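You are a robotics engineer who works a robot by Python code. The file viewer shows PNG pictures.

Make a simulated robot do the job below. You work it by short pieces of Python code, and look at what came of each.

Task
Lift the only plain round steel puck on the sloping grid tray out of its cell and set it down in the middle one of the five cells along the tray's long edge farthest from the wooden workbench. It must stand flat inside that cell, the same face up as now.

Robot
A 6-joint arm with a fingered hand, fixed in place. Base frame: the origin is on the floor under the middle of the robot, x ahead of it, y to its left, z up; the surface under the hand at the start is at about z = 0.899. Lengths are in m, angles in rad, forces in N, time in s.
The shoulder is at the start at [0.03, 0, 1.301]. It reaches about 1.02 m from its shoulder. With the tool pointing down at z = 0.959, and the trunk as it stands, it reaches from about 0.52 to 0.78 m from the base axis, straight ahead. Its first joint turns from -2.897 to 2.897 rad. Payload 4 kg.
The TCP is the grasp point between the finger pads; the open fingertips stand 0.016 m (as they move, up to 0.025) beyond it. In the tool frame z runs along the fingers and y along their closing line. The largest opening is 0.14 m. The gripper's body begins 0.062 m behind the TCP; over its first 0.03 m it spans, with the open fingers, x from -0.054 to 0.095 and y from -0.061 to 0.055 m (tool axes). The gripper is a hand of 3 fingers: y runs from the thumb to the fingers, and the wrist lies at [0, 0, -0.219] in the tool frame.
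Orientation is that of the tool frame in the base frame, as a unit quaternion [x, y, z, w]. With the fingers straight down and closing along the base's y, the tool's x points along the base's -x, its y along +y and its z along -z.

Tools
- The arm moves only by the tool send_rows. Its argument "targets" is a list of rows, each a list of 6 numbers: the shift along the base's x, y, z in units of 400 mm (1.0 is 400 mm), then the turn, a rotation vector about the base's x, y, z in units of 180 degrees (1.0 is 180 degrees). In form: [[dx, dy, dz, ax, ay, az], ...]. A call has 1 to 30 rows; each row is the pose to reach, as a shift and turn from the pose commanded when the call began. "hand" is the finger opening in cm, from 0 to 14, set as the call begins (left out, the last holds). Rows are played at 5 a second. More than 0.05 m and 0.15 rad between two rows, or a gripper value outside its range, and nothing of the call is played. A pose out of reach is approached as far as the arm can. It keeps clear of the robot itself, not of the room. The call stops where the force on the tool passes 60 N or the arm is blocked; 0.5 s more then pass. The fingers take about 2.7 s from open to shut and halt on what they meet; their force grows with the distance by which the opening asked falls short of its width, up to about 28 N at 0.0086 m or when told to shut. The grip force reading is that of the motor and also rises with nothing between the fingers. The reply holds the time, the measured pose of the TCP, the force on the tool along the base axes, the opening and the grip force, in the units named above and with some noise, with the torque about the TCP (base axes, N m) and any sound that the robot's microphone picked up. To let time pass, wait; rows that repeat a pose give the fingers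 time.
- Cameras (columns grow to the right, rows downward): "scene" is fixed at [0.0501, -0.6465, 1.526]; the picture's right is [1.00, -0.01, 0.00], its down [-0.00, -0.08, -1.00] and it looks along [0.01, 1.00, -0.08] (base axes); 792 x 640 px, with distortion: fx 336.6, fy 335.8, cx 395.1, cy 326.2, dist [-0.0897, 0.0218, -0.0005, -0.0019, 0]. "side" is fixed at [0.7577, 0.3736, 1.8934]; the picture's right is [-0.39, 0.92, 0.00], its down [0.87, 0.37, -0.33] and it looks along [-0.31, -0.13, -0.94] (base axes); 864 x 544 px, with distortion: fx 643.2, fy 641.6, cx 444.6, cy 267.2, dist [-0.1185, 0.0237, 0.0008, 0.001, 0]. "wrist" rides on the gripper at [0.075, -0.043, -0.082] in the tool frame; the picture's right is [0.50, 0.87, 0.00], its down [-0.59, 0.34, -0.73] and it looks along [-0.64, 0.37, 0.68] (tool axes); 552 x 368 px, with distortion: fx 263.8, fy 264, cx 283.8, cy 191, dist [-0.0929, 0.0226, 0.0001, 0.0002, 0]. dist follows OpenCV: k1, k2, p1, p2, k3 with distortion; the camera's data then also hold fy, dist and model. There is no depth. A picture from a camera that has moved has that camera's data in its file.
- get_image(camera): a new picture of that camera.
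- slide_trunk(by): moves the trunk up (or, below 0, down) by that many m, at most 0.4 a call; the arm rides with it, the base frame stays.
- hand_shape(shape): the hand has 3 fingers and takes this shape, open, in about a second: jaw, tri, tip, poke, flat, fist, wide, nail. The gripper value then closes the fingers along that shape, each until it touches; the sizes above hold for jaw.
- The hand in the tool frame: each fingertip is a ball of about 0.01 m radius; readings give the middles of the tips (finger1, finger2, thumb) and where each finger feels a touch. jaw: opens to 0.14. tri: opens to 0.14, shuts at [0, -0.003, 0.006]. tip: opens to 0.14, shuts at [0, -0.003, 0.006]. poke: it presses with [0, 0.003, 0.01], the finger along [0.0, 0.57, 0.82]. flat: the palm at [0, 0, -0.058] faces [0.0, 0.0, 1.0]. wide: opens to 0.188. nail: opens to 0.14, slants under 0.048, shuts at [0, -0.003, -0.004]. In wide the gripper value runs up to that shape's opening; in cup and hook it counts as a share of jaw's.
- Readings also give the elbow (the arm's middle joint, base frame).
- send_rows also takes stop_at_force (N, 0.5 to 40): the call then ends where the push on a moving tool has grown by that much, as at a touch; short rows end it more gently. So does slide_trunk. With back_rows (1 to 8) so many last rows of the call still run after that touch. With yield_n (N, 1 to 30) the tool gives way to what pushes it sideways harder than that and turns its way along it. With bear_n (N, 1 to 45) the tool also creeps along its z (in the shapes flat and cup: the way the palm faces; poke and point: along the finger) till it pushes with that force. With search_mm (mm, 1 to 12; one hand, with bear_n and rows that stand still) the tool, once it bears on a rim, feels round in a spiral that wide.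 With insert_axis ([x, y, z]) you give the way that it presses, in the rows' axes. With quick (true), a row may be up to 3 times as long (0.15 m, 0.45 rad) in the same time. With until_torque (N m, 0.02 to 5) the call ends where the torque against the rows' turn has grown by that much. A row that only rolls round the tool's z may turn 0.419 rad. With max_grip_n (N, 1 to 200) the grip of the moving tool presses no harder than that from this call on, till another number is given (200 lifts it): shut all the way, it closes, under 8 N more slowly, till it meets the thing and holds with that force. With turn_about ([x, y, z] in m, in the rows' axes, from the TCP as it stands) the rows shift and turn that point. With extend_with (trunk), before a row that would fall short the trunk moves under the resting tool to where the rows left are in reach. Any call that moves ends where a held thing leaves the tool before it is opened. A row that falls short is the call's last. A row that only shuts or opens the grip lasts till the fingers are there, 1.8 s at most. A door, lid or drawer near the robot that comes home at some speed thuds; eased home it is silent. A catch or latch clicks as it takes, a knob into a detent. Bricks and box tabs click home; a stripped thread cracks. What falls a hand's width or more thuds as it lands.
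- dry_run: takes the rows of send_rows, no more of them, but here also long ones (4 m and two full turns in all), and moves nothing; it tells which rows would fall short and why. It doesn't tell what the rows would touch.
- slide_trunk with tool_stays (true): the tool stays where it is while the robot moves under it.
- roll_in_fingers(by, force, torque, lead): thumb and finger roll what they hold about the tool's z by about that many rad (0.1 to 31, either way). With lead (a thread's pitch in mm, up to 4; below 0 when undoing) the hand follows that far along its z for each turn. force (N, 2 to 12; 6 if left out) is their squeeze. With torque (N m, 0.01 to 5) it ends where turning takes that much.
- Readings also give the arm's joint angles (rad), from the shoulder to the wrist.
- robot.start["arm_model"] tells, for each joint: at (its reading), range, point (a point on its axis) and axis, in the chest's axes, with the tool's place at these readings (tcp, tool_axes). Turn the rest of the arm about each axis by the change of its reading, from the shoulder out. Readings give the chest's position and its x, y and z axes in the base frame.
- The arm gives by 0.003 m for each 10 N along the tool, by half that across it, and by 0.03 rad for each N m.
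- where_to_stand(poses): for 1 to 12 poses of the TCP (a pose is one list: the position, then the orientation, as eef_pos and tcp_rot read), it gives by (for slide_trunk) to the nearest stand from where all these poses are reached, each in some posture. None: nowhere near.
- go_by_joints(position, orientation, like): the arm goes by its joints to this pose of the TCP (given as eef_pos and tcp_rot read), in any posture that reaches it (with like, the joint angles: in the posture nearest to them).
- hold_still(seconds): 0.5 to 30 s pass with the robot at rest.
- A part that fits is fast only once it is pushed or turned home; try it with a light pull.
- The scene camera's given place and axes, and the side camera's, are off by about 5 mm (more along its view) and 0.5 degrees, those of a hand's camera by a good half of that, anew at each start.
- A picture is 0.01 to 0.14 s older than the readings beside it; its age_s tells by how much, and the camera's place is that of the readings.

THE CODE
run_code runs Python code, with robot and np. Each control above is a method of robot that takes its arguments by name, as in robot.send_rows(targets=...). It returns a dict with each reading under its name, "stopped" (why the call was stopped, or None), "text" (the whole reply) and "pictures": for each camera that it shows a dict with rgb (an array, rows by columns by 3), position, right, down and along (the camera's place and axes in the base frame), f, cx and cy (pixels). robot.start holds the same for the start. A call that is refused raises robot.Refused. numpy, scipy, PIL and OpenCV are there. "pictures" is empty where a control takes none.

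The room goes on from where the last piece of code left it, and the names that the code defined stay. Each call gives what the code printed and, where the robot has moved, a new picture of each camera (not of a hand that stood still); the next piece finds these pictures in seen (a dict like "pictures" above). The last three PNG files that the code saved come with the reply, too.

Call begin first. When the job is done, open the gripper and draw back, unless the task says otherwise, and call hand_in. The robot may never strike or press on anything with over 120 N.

Request:
begin()

```text
The code runs in /workdir/runs/start0.
time: 0.0
eef_pos: [0.485, -0.0513, 1.3007]
tcp_rot: [0.0, 1.0, -0.001, 0.0]
force: [1.1, -0.6, -0.5]
moment: [-0.04, -0.02, 0.01]
opening: 0.1401
gripper_force: 0.2
shape: jaw
fingertips: [[0.0687, 0.04, 0.006], [-0.0684, 0.0399, 0.0062], [0.0002, -0.0795, 0.0061]]
joint angles: [0.112, 0.143, 0.0, 2.002, 0.0, 1.571, -1.682]
elbow: [0.079, -0.0068, 1.6632]
trunk travel left (down, up): [-0.3, 0.29]
chest position: [0.0008, -0.0004, 1.2994]
chest axes: [[1.0, 0.0, -0.0002], [0.0, 1.0, 0.0], [0.0002, 0.0, 1.0]]
at 0 s; pictures: scene, wrist, side
```

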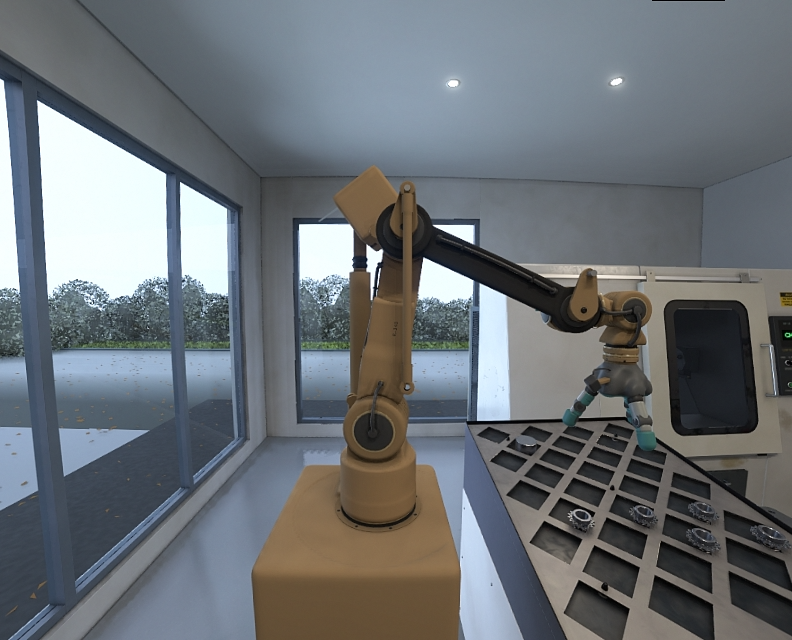

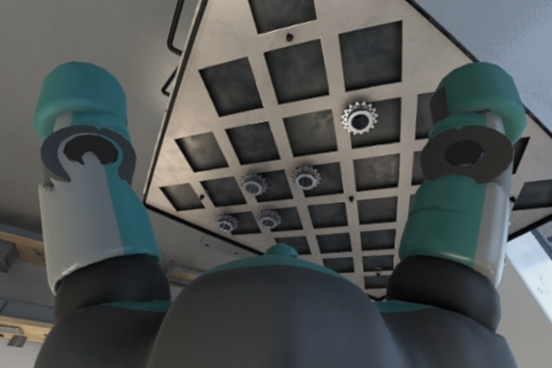

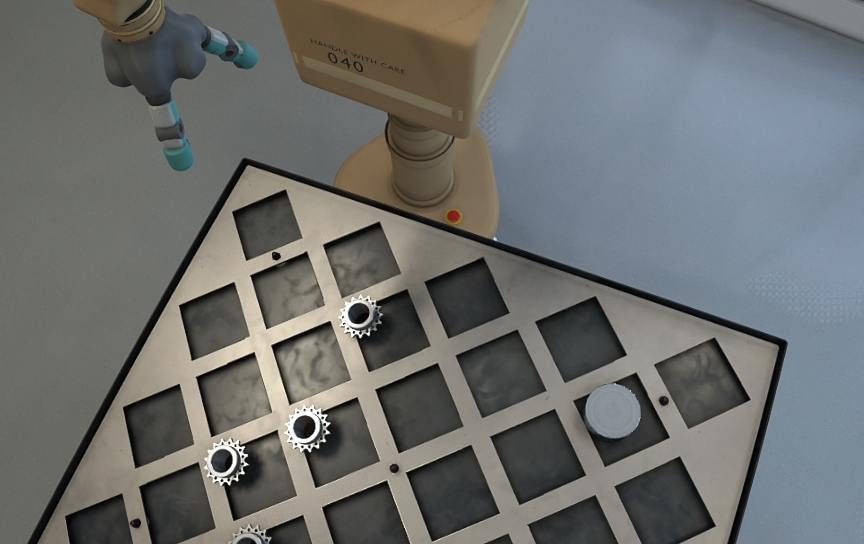

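```python
import cv2, os
from PIL import Image
print(os.getcwd())
st=robot.start
print(st.keys())
for k,v in st['pictures'].items():
    print(k,{a:(b if a!='rgb' else b.shape) for a,b in v.items()})
print(st['arm_model'])
def save(p,name,s=2,crop=None):
    im=Image.fromarray(p['rgb'] if isinstance(p,dict) else p)
    if crop: im=im.crop(crop)
    im=im.resize((int(im.width*s),int(im.height*s)),Image.LANCZOS); im.save(name)
P0=st['pictures']
save(P0['scene'],'a.png',3.5,(440,380,792,640))
save(P0['side'],'b.png',1.8)
save(P0['wrist'],'c.png',2.6)
```

```text
/workdir/runs/start0
dict_keys(['stopped', 'text', 'time', 'eef_pos', 'tcp_rot', 'force', 'moment', 'opening', 'gripper_force', 'shape', 'fingertips', 'joint angles', 'elbow', 'trunk travel left (down, up)', 'chest position', 'chest axes', 'pictures', 'arm_model'])
scene {'position': array([ 0.0501, -0.6465,  1.526 ]), 'right': array([ 1.    , -0.0098,  0.    ]), 'down': array([-8.000e-04, -7.850e-02, -9.969e-01]), 'along': array([ 0.0098,  0.9969, -0.0785]), 'f': 336.6, 'cx': 395.1, 'cy': 326.2, 'fy': 335.8, 'dist': array([-0.0897,  0.0218, -0.0005, -0.0019,  0.    ]), 'model': 'radial', 'age_s': 0.043, 'rgb': (640, 792, 3)}
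wrist {'position': array([ 0.4089, -0.0956,  1.3821]), 'right': array([-0.5   ,  0.866 , -0.0009]), 'down': array([0.5874, 0.3399, 0.7344]), 'along': array([ 0.6363,  0.3667, -0.6787]), 'f': 263.8, 'cx': 283.8, 'cy': 191.0, 'fy': 264.0, 'dist': array([-0.0929,  0.0226,  0.0001,  0.0002,  0.    ]), 'model': 'radial', 'age_s': 0.028, 'rgb': (368, 552, 3)}
side {'position': array([0.7577, 0.3736, 1.8934]), 'right': array([-0.3903,  0.9207,  0.    ]), 'down': array([ 0.8675,  0.3678, -0.3349]), 'along': array([-0.3083, -0.1307, -0.9423]), 'f': 643.2, 'cx': 444.6, 'cy': 267.2, 'fy': 641.6, 'dist': array([-0.1185,  0.0237,  0.0008,  0.001 ,  0.    ]), 'model': 'radial', 'age_s': 0.036, 'rgb': (544, 864, 3)}
{'at': [0.11205, 0.14382, 0.0, 2.00242, 0.0, 1.57062, -1.68285], 'range': [[-2.86234, 2.86234], [-0.90757, 1.46608], [0.0, 0.0], [0.48869, 2.9147], [-2.86234, 2.86234], [-2.00713, 2.00713], [-3.00197, 3.00197]], 'point': [[0.0298, -0.0001, -0.1654], [0.0298, -0.0001, 0.0003], [0.0453, -0.0018, 0.1083], [0.0815, -0.0059, 0.3605], [0.3848, -0.04, 0.22], [0.4842, -0.0512, 0.22], [0.4842, -0.0512, 0.155]], 'axis': [[0.0002, 0.0, -1.0], [0.0, 0.0, 0.0], [0.0, 0.0, 0.0], [0.0, 0.0, 0.0], [0.9937, -0.1118, 0.0002], [0.1118, 0.9937, 0.0001], [0.0003, 0.0, -1.0]], 'slides': [False, False, False, False, False, False, False], 'tcp': [0.4843, -0.0512, 0.001], 'tool_axes': [[-1.0, 0.0, -0.0003], [0.0, 1.0, 0.0], [0.0003, 0.0, -1.0]]}
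at 0 s; pictures: a.png, b.png, c.png
```

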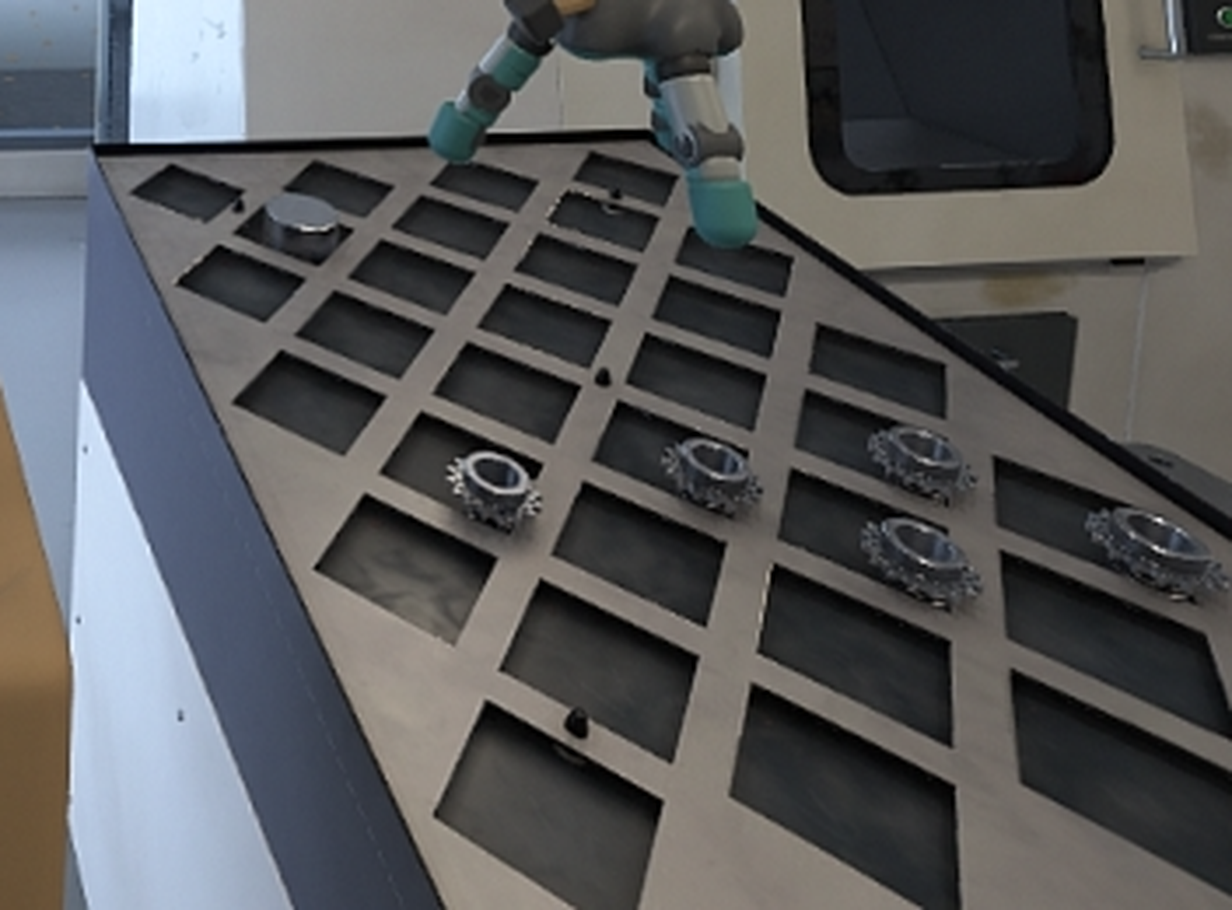

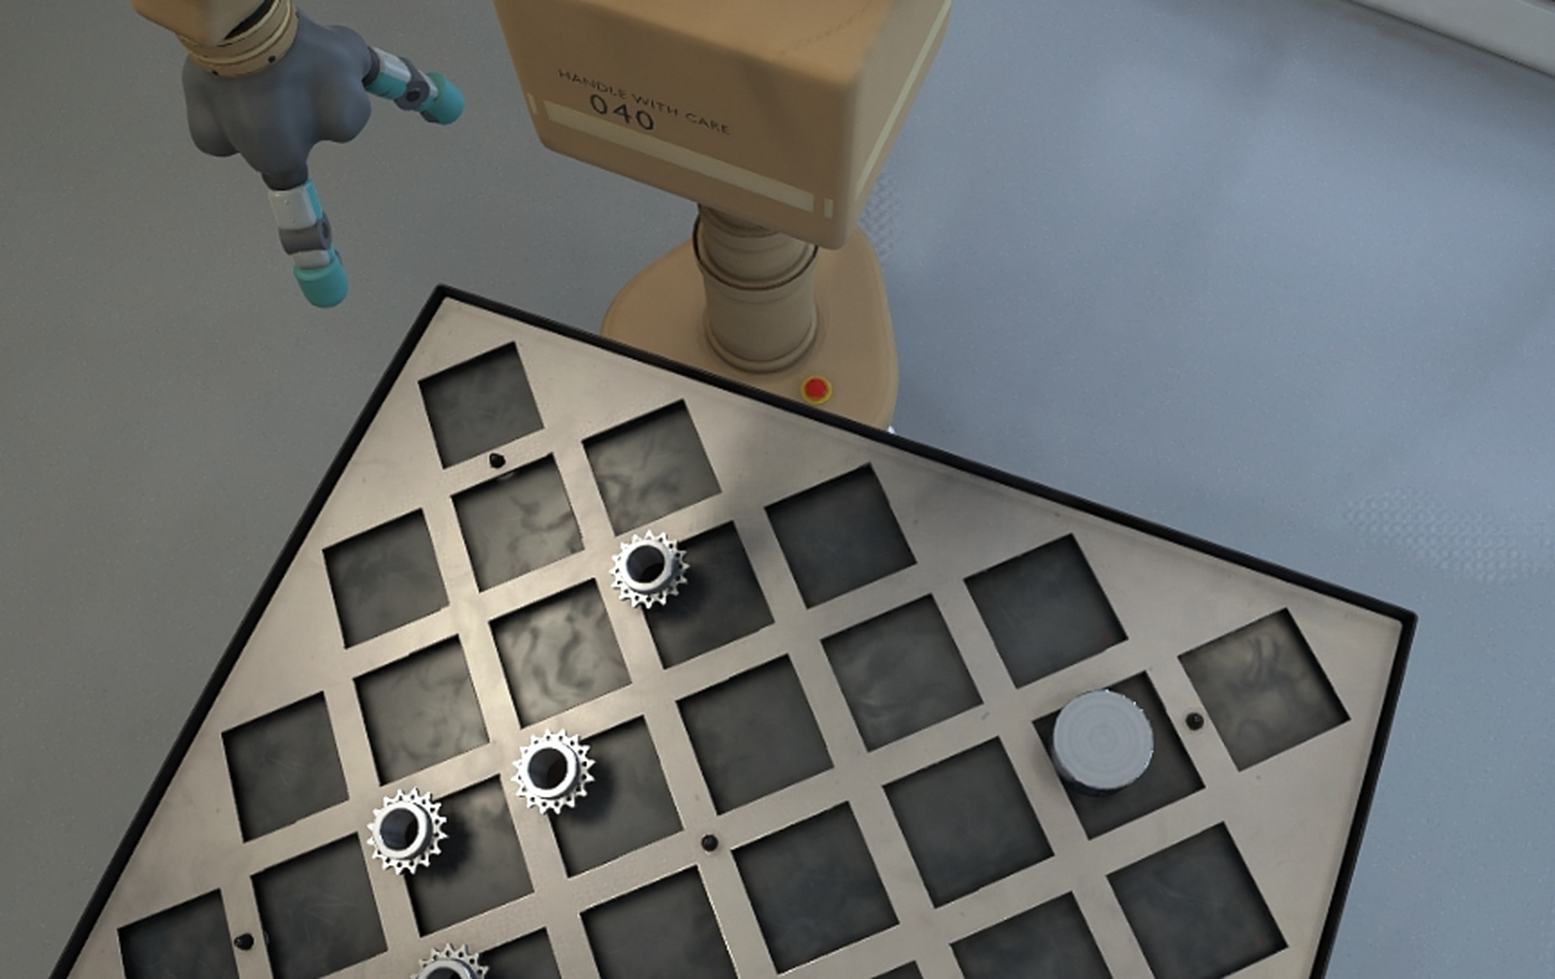

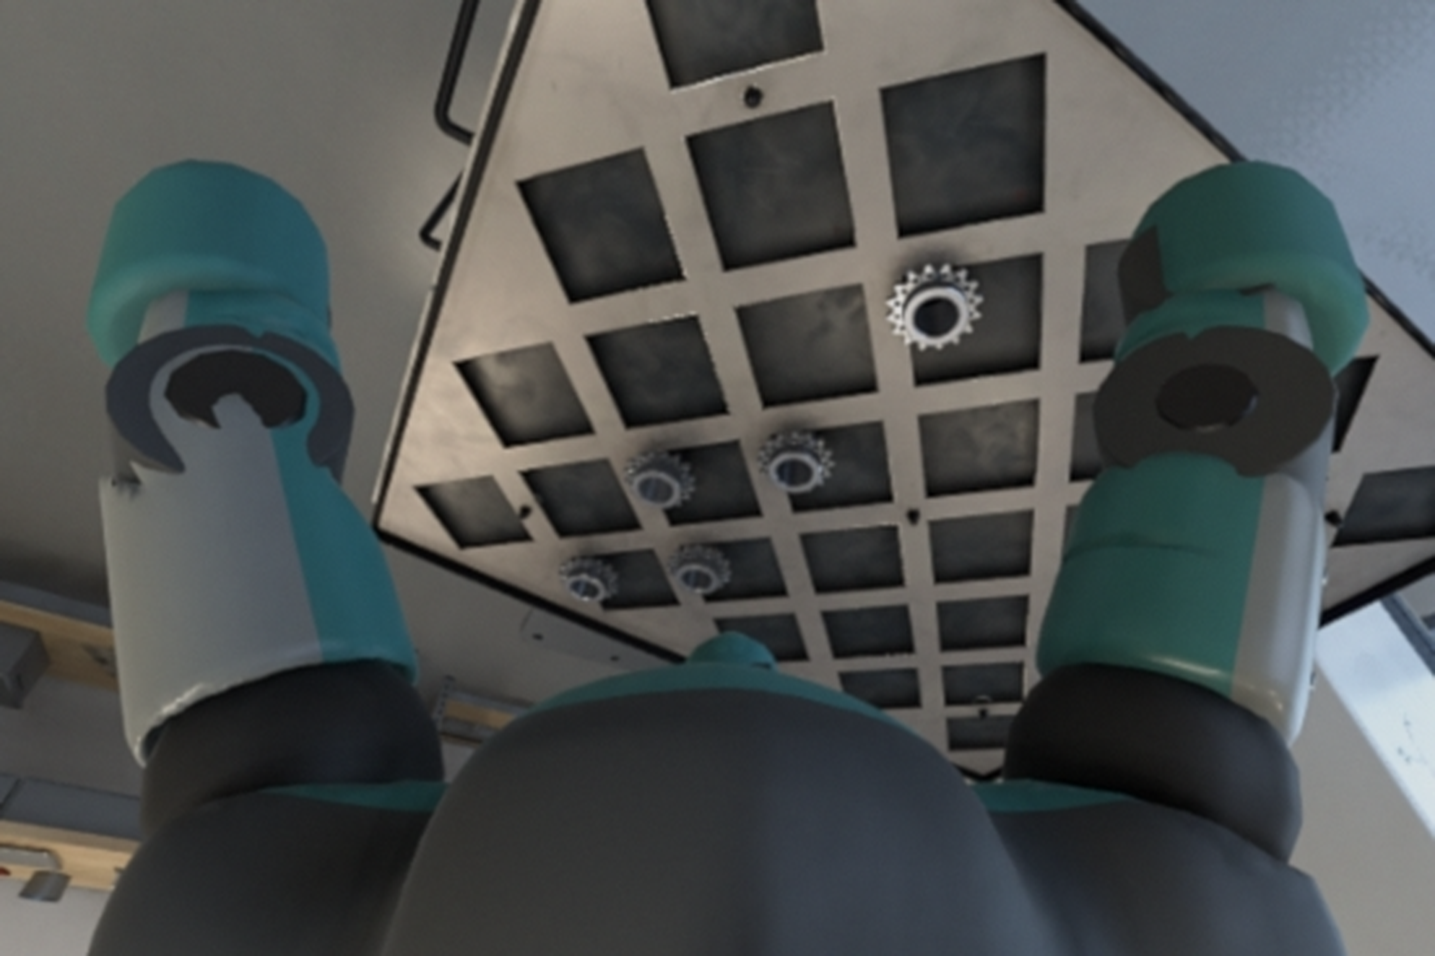

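```python
def K(p): return np.array([[p['f'],0,p['cx']],[0,p['fy'],p['cy']],[0,0,1.]])
def Rc(p): return np.array([p['right'],p['down'],p['along']],float)
def ray(p,uv):
    n=cv2.undistortPointsIter(np.array([[uv]],float),K(p),np.array(p['dist'],float),None,None,(3,100,1e-9))[0,0]
    d=Rc(p).T@np.array([n[0],n[1],1.]); return np.array(p['position'],float),d/np.linalg.norm(d)
def proj(p,X):
    X=np.atleast_2d(np.array(X,float)); c=(X-p['position'])@Rc(p).T
    return cv2.projectPoints(c,np.zeros(3),np.zeros(3),K(p),np.array(p['dist'],float))[0][:,0]
def tri(rs):
    A=np.zeros((3,3));b=np.zeros(3)
    for o,d in rs:
        M=np.eye(3)-np.outer(d,d);A+=M;b+=M@o
    X=np.linalg.solve(A,b)
    return X,[float(np.linalg.norm(np.cross(X-o,d))) for o,d in rs]
np.set_printoptions(precision=4,suppress=True,linewidth=150)
sd=lambda u,v:((u+.5)/1.8-.5,(v+.5)/1.8-.5)
sc=lambda u,v:((u+.5)/3.5-.5+440,(v+.5)/3.5-.5+380)
# order: -x,+y,+x,-y
S={'A1':[(515,342),(544,428),(444,468),(418,380)],'A2':[(684,399),(722,492),None,(582,441)],'A3':[(871,462),(917,562),(808,608),(765,508)],
'A4':[(1073,533),(1129,639),(1017,688),(963,579)],'A5':[(1287,607),(1351,719),(1240,770),(1177,657)]}
C={'A1':[(434,817),(486,700),(664,801),None],'A2':[(314,568),(366,492),(497,558),(455,644)],'A3':[(233,403),(281,350),(386,396),(345,454)],
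'A4':[(177,283),(219,244),(305,279),(265,322)],'A5':[(130,191),(171,164),(245,191),(206,223)]}
pts=[]
for k in S:
    for a,b in zip(S[k],C[k]):
        if a and b:
            X,e=tri([ray(P0['side'],sd(*a)),ray(P0['scene'],sc(*b))]);print(k,X,np.round(e,4));pts.append(X)
for nm,a,b in [('pin mid',(710,843),(603,376)),('pin A1',(497,460),(577,720)),('pin A5',(1194,720),(239,205)),('puck top',(1103,738),(301,212))]:
    X,e=tri([ray(P0['side'],sd(*a)),ray(P0['scene'],sc(*b))]);print(nm,X,np.round(e,4))
pts=np.array(pts);c=pts.mean(0);n=np.linalg.svd(pts-c)[2][2];n*=np.sign(n[2]);print(c,n,np.degrees(np.arccos(n[2])))
```

```text
A1 [ 0.4028 -0.0719  0.8958] [0.0052 0.0052]
A1 [ 0.4734 -0.0007  0.9035] [0.0058 0.0058]
A1 [ 0.544  -0.0712  0.8967] [0.0059 0.0059]
A2 [0.4017 0.1099 0.9169] [0.0046 0.0046]
A2 [0.4726 0.1815 0.9243] [0.0051 0.0051]
A2 [0.4731 0.0399 0.9096] [0.0056 0.0056]
A3 [0.4002 0.2925 0.9362] [0.0035 0.0035]
A3 [0.4708 0.3638 0.9429] [0.0049 0.0049]
A3 [0.5415 0.294  0.9352] [0.006 0.006]
A3 [0.4729 0.2233 0.9295] [0.005 0.005]
A4 [0.4015 0.4762 0.9567] [0.0024 0.0024]
A4 [0.4705 0.5491 0.9623] [0.0044 0.0044]
A4 [0.5407 0.4788 0.9538] [0.0065 0.0065]
A4 [0.4708 0.4053 0.9485] [0.0054 0.0054]
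A5 [0.3995 0.6607 0.9782] [0.0037 0.0037]
A5 [0.4696 0.7348 0.9809] [0.0042 0.0042]
A5 [0.5397 0.6638 0.9732] [0.0054 0.0054]
A5 [0.47   0.5903 0.9675] [0.0056 0.0056]
pin mid [0.7494 0.2987 0.9417] [0.0074 0.0074]
pin A1 [ 0.5197 -0.0243  0.9078] [0.0062 0.0062]
pin A5 [0.5163 0.6165 0.9764] [0.0057 0.0057]
puck top [0.5615 0.5493 0.9957] [0.006 0.006]
[0.4675 0.3289 0.9395] [ 0.0147 -0.1059  0.9943] 6.135499652182409
at 0 s; pictures: none, as the robot has not moved
```

```python
from scipy.spatial.transform import Rotation as Rot
cmd={'p':np.array(st['eef_pos'],float),'R':Rot.from_quat(st['tcp_rot'])}
last={'r':st}
def brief(r):
    print('t',r['time'],'stop',r['stopped'],'pos',r['eef_pos'],'rot',r['tcp_rot'],'F',r['force'],'M',r['moment'],'open',r['opening'],'gf',r['gripper_force'],'q',r['joint angles'])
def rows_to(p,R,step=0.03,astep=0.1,nmin=1):
    dp=np.array(p,float)-cmd['p']; rv=(R*cmd['R'].inv()).as_rotvec()
    n=max(nmin,int(np.ceil(max(np.linalg.norm(dp)/step,np.linalg.norm(rv)/astep))))
    return [list(dp*(i/n)/0.4)+list(rv*(i/n)/np.pi) for i in range(1,n+1)]
def move(p=None,R=None,step=0.03,astep=0.1,hold=0,verbose=True,**kw):
    p=cmd['p'].copy() if p is None else np.array(p,float); R=cmd['R'] if R is None else R
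    while True:
        rows=rows_to(p,R,step,astep)
        done=len(rows)+hold<=30
        rows=rows+[rows[-1]]*hold if done else rows[:min(30,len(rows)-1) if len(rows)>1 else 1]
        r=robot.send_rows(targets=[[float(x) for x in w] for w in rows],**kw); last['r']=r
        if r['stopped']:
            cmd['p']=np.array(r['eef_pos'],float);cmd['R']=Rot.from_quat(r['tcp_rot']);print(r['text']);return r
        w=np.array(rows[-1]);cmd['p']=cmd['p']+w[:3]*.4;cmd['R']=Rot.from_rotvec(w[3:]*np.pi)*cmd['R']
        if done: break
    if verbose: brief(r)
    e=np.linalg.norm(cmd['p']-r['eef_pos'])
    if e>0.004: print('OFF by',e,r['text'])
    return r
def dry(p,R):
    r=robot.dry_run(targets=[[float(x) for x in w] for w in rows_to(p,R,0.05,0.15)][:30]);print(r['text']);return r
R0=Rot.from_quat([0,1,0,0])
Rz=lambda d:Rot.from_euler('z',d,degrees=True)
Ry=lambda d:Rot.from_euler('y',d,degrees=True)
Rx=lambda d:Rot.from_euler('x',d,degrees=True)
Rl=Ry(-45)*Rz(-35)*R0
dry([0.62,-0.05,1.38],Rl)
```

```text
every row is in reach
fingertips at the last pose, as now bent (base frame): [[0.6, 0.023, 1.353], [0.68, -0.057, 1.433], [0.591, -0.115, 1.344]]
at 0 s; pictures: scene, wrist, side
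```

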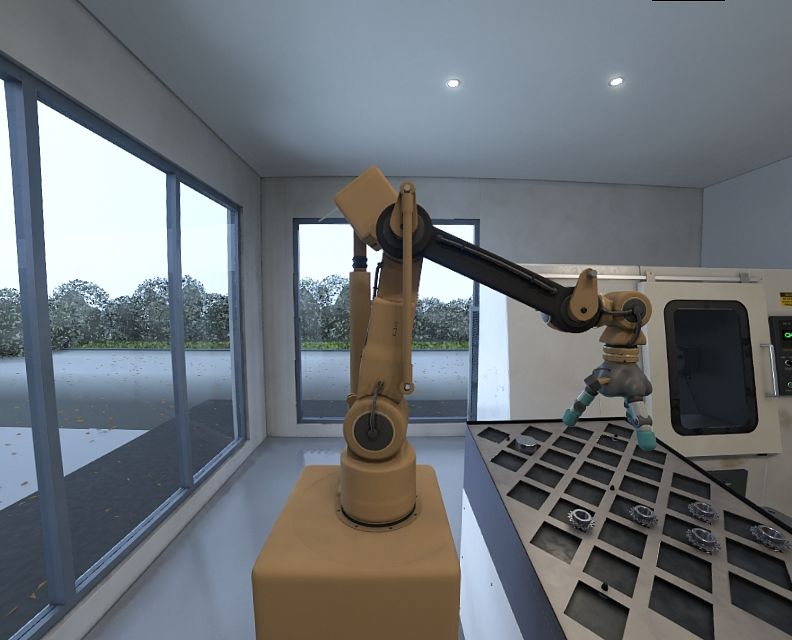

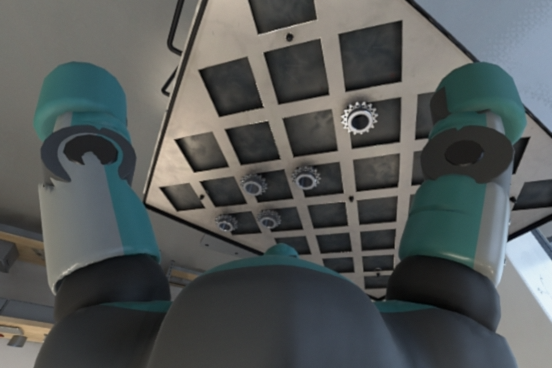

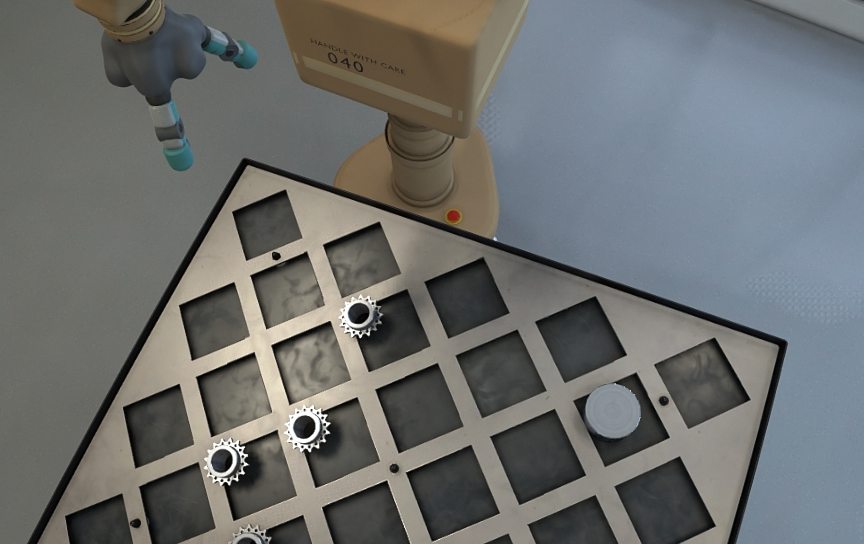

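```python
r=move([0.62,-0.05,1.38],Rl)
w=robot.get_image(camera='wrist')['pictures']['wrist']
Image.fromarray(w['rgb'][::-1,::-1]).resize((1380,920),Image.LANCZOS).save('a.png')
```

```text
t 2.5 stop None pos [0.6209, -0.0499, 1.3785] rot [0.277, 0.881, 0.116, 0.365] F [-0.1, -0.2, -0.2] M [-0.03, -0.01, -0.01] open 0.1401 gf 0.0 q [0.115, 0.075, 0.0, 1.965, 0.122, 0.791, -1.131]
at 2 s; pictures: scene, wrist, side, a.png
```

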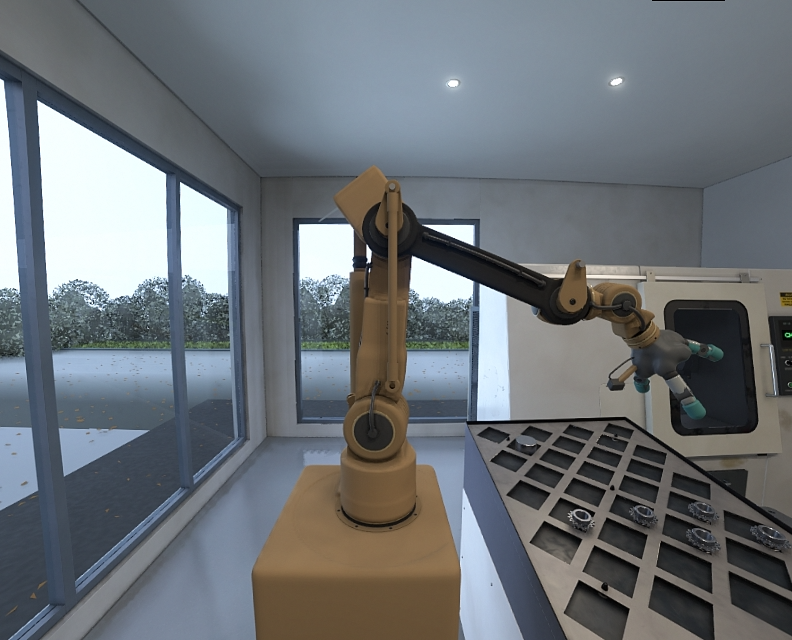

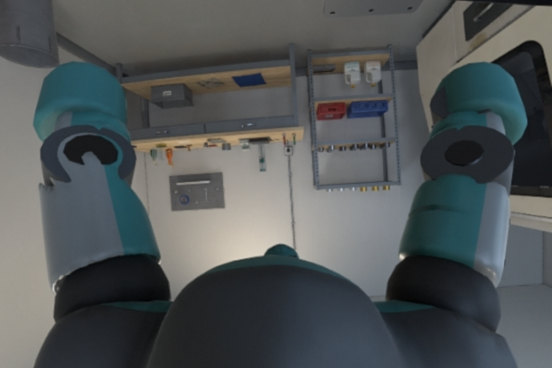

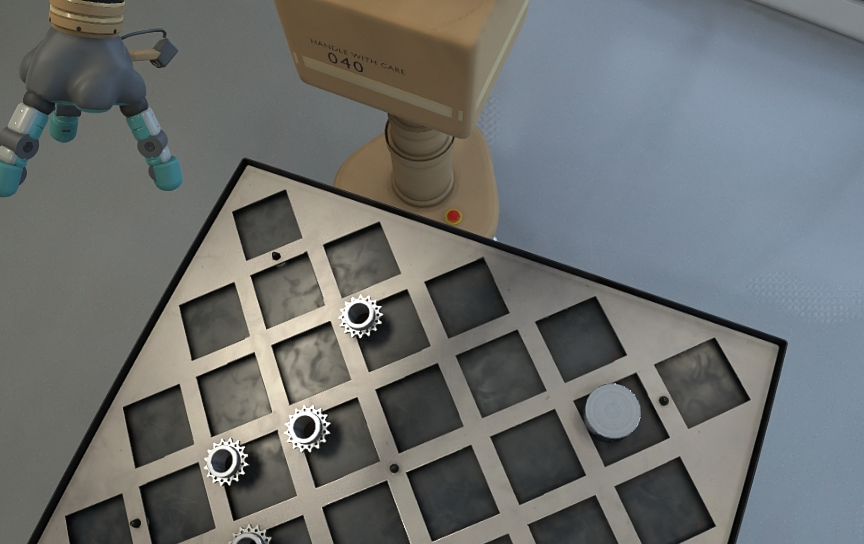

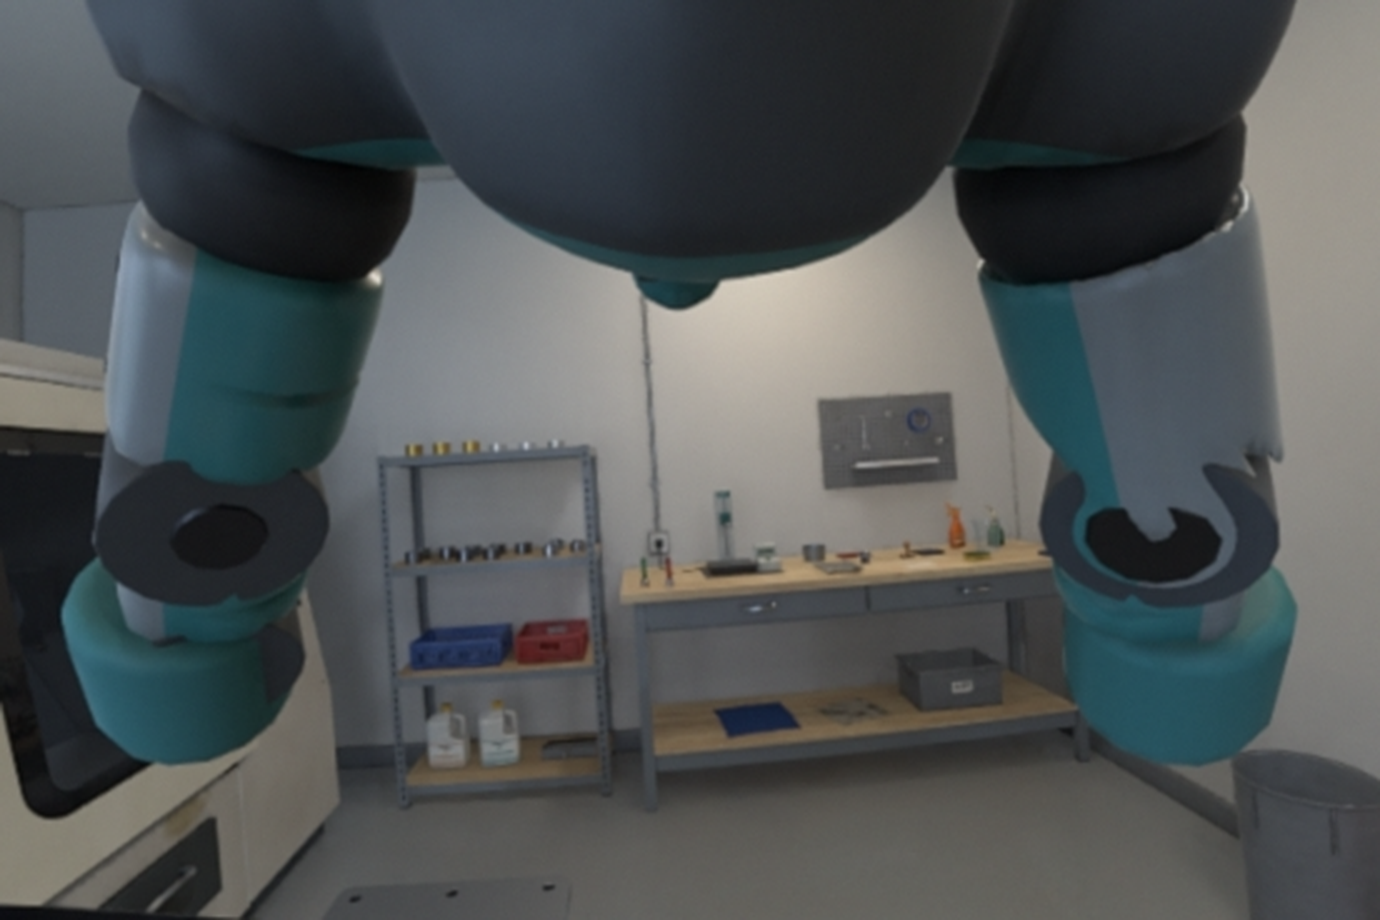

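```python
Rt=Rx(6.1)*R0
print(Rt.apply([0,0,1]))
q=list(map(float,Rt.as_quat()))
print(robot.where_to_stand(poses=[[0.5615,0.549,0.975]+q,[0.5615,0.535,1.10]+q,[0.471,0.293,0.945]+q,[0.471,0.28,1.1]+q])['text'])
r=move([0.52,0.05,1.28],Rt)
dry([0.471,0.275,1.10],Rt)
```

```text
[ 0.      0.1063 -0.9943]
by: 0.0
t 5.0 stop None pos [0.5184, 0.0505, 1.2801] rot [0.0, 0.999, 0.053, 0.002] F [-0.6, -0.4, -0.3] M [0.04, -0.04, 0.01] open 0.1401 gf 0.0 q [-0.058, 0.251, 0.0, 2.047, 0.105, 1.562, -1.513]
every row is in reach
fingertips at the last pose, as now bent (base frame): [[0.401, 0.316, 1.099], [0.539, 0.316, 1.099], [0.47, 0.196, 1.086]]
at 5 s; pictures: scene, wrist, side
```

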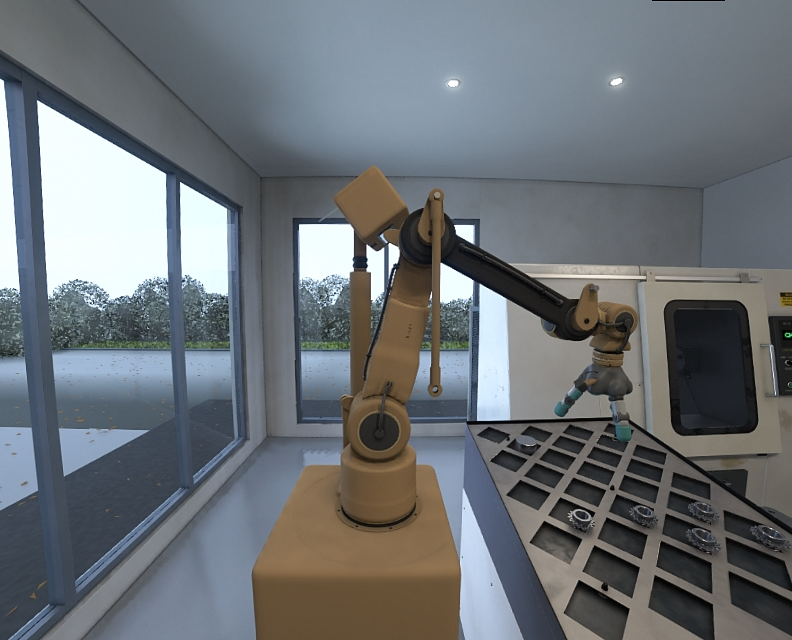

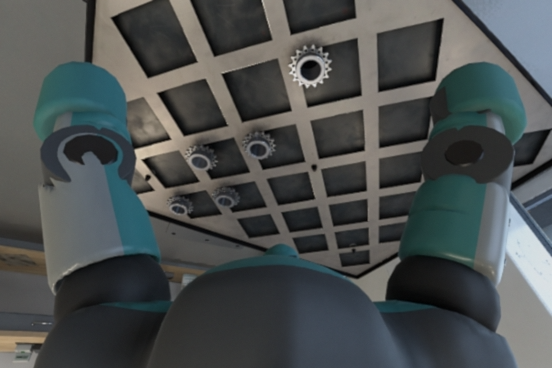

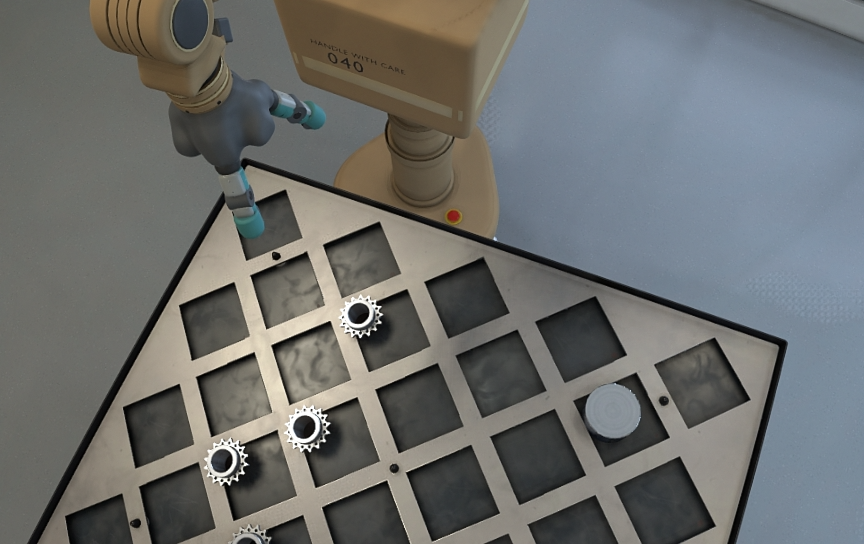

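```python
V={}
def snap(name,s=2.6):
    robot.hold_still(seconds=0.5)
    r=robot.get_image(camera='wrist');w=r['pictures']['wrist'];w['r']={k:r.get(k) for k in('eef_pos','tcp_rot')};V[name]=w
    save(w,name+'.png',s);return w
r=move([0.471,0.275,1.15],Rt)
r=move([0.471,0.28,1.06],Rt)
w=snap('t1');print(w['r'],w['position'])
```

```text
t 7.3 stop None pos [0.4698, 0.2752, 1.1503] rot [0.001, 0.999, 0.052, 0.002] F [0.4, -0.9, -0.2] M [-0.01, 0.03, -0.01] open 0.1401 gf 0.0 q [-0.522, 0.517, 0.0, 2.403, 0.089, 1.517, -1.049]
t 8.5 stop None pos [0.47, 0.2815, 1.061] rot [0.001, 0.999, 0.053, 0.002] F [-0.1, 0.6, 0.7] M [0.01, 0.01, 0.02] open 0.1401 gf 0.1 q [-0.531, 0.733, 0.0, 2.623, 0.091, 1.515, -1.042]
{'eef_pos': None, 'tcp_rot': None} [0.3947 0.2281 1.1373]
at 9 s; pictures: scene, wrist, side, t1.png
```

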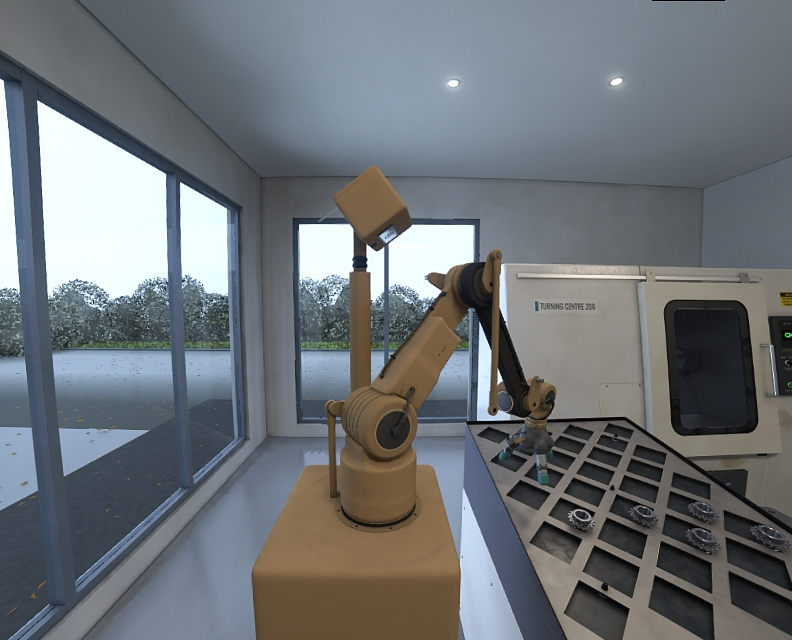

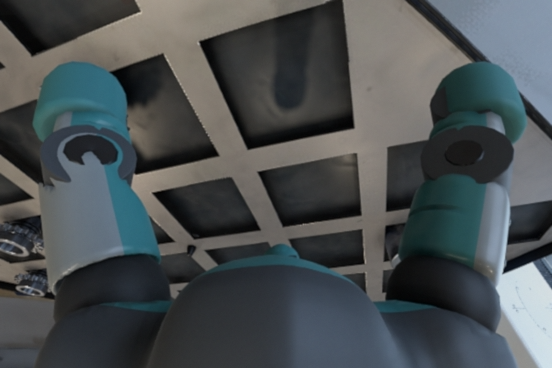

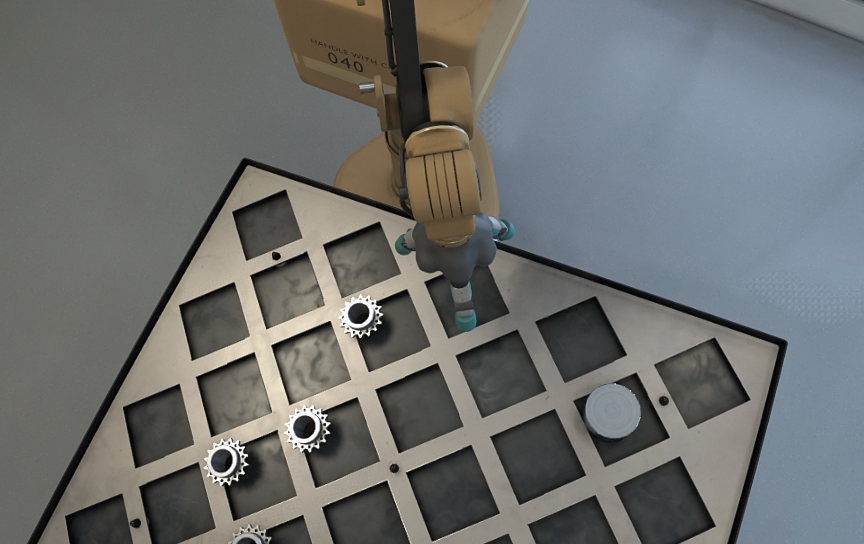

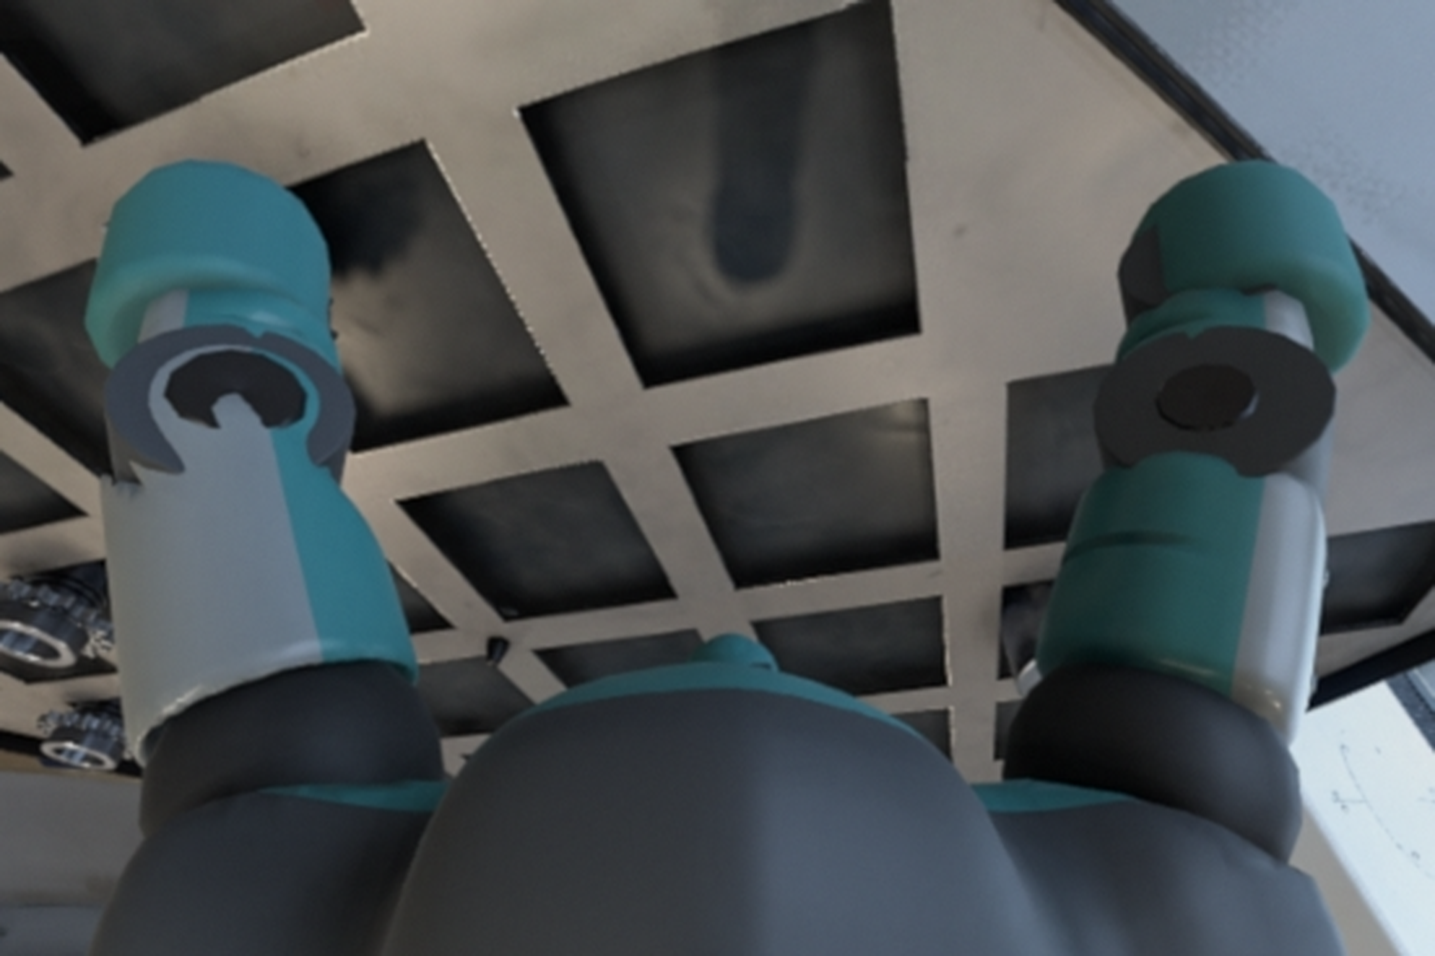

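```python
Ryaw=lambda d,t=6.1: Rx(t)*Rz(d)*R0
r=move([0.471,0.28,1.07],Ryaw(-80),astep=0.14); snap('t2')
r=move([0.471,0.28,1.07],Ryaw(-170),astep=0.14); snap('t3')
r=move([0.555,0.535,1.11],Ryaw(-170)); snap('p3')
```

```text
t 11.3 stop None pos [0.4716, 0.2793, 1.0706] rot [0.645, 0.762, 0.042, -0.034] F [0.9, -0.4, -0.1] M [0.01, 0.02, -0.03] open 0.1401 gf 0.0 q [-0.527, 0.71, 0.0, 2.602, 0.093, 1.513, 0.354]
t 14.5 stop None pos [0.4705, 0.2808, 1.0701] rot [0.995, 0.087, 0.003, -0.052] F [-0.1, -0.5, 0.5] M [0.01, 0.01, -0.01] open 0.1401 gf 0.0 q [-0.529, 0.712, 0.0, 2.601, 0.093, 1.52, 1.923]
t 17.5 stop None pos [0.5579, 0.5374, 1.1096] rot [0.995, 0.089, 0.002, -0.051] F [-0.7, -0.5, -0.7] M [-0.03, 0.04, -0.01] open 0.1401 gf 0.0 q [-0.771, 1.124, 0.0, 1.969, 0.077, 1.503, 2.161]
at 18 s; pictures: scene, wrist, side, t2.png, t3.png, p3.png
```

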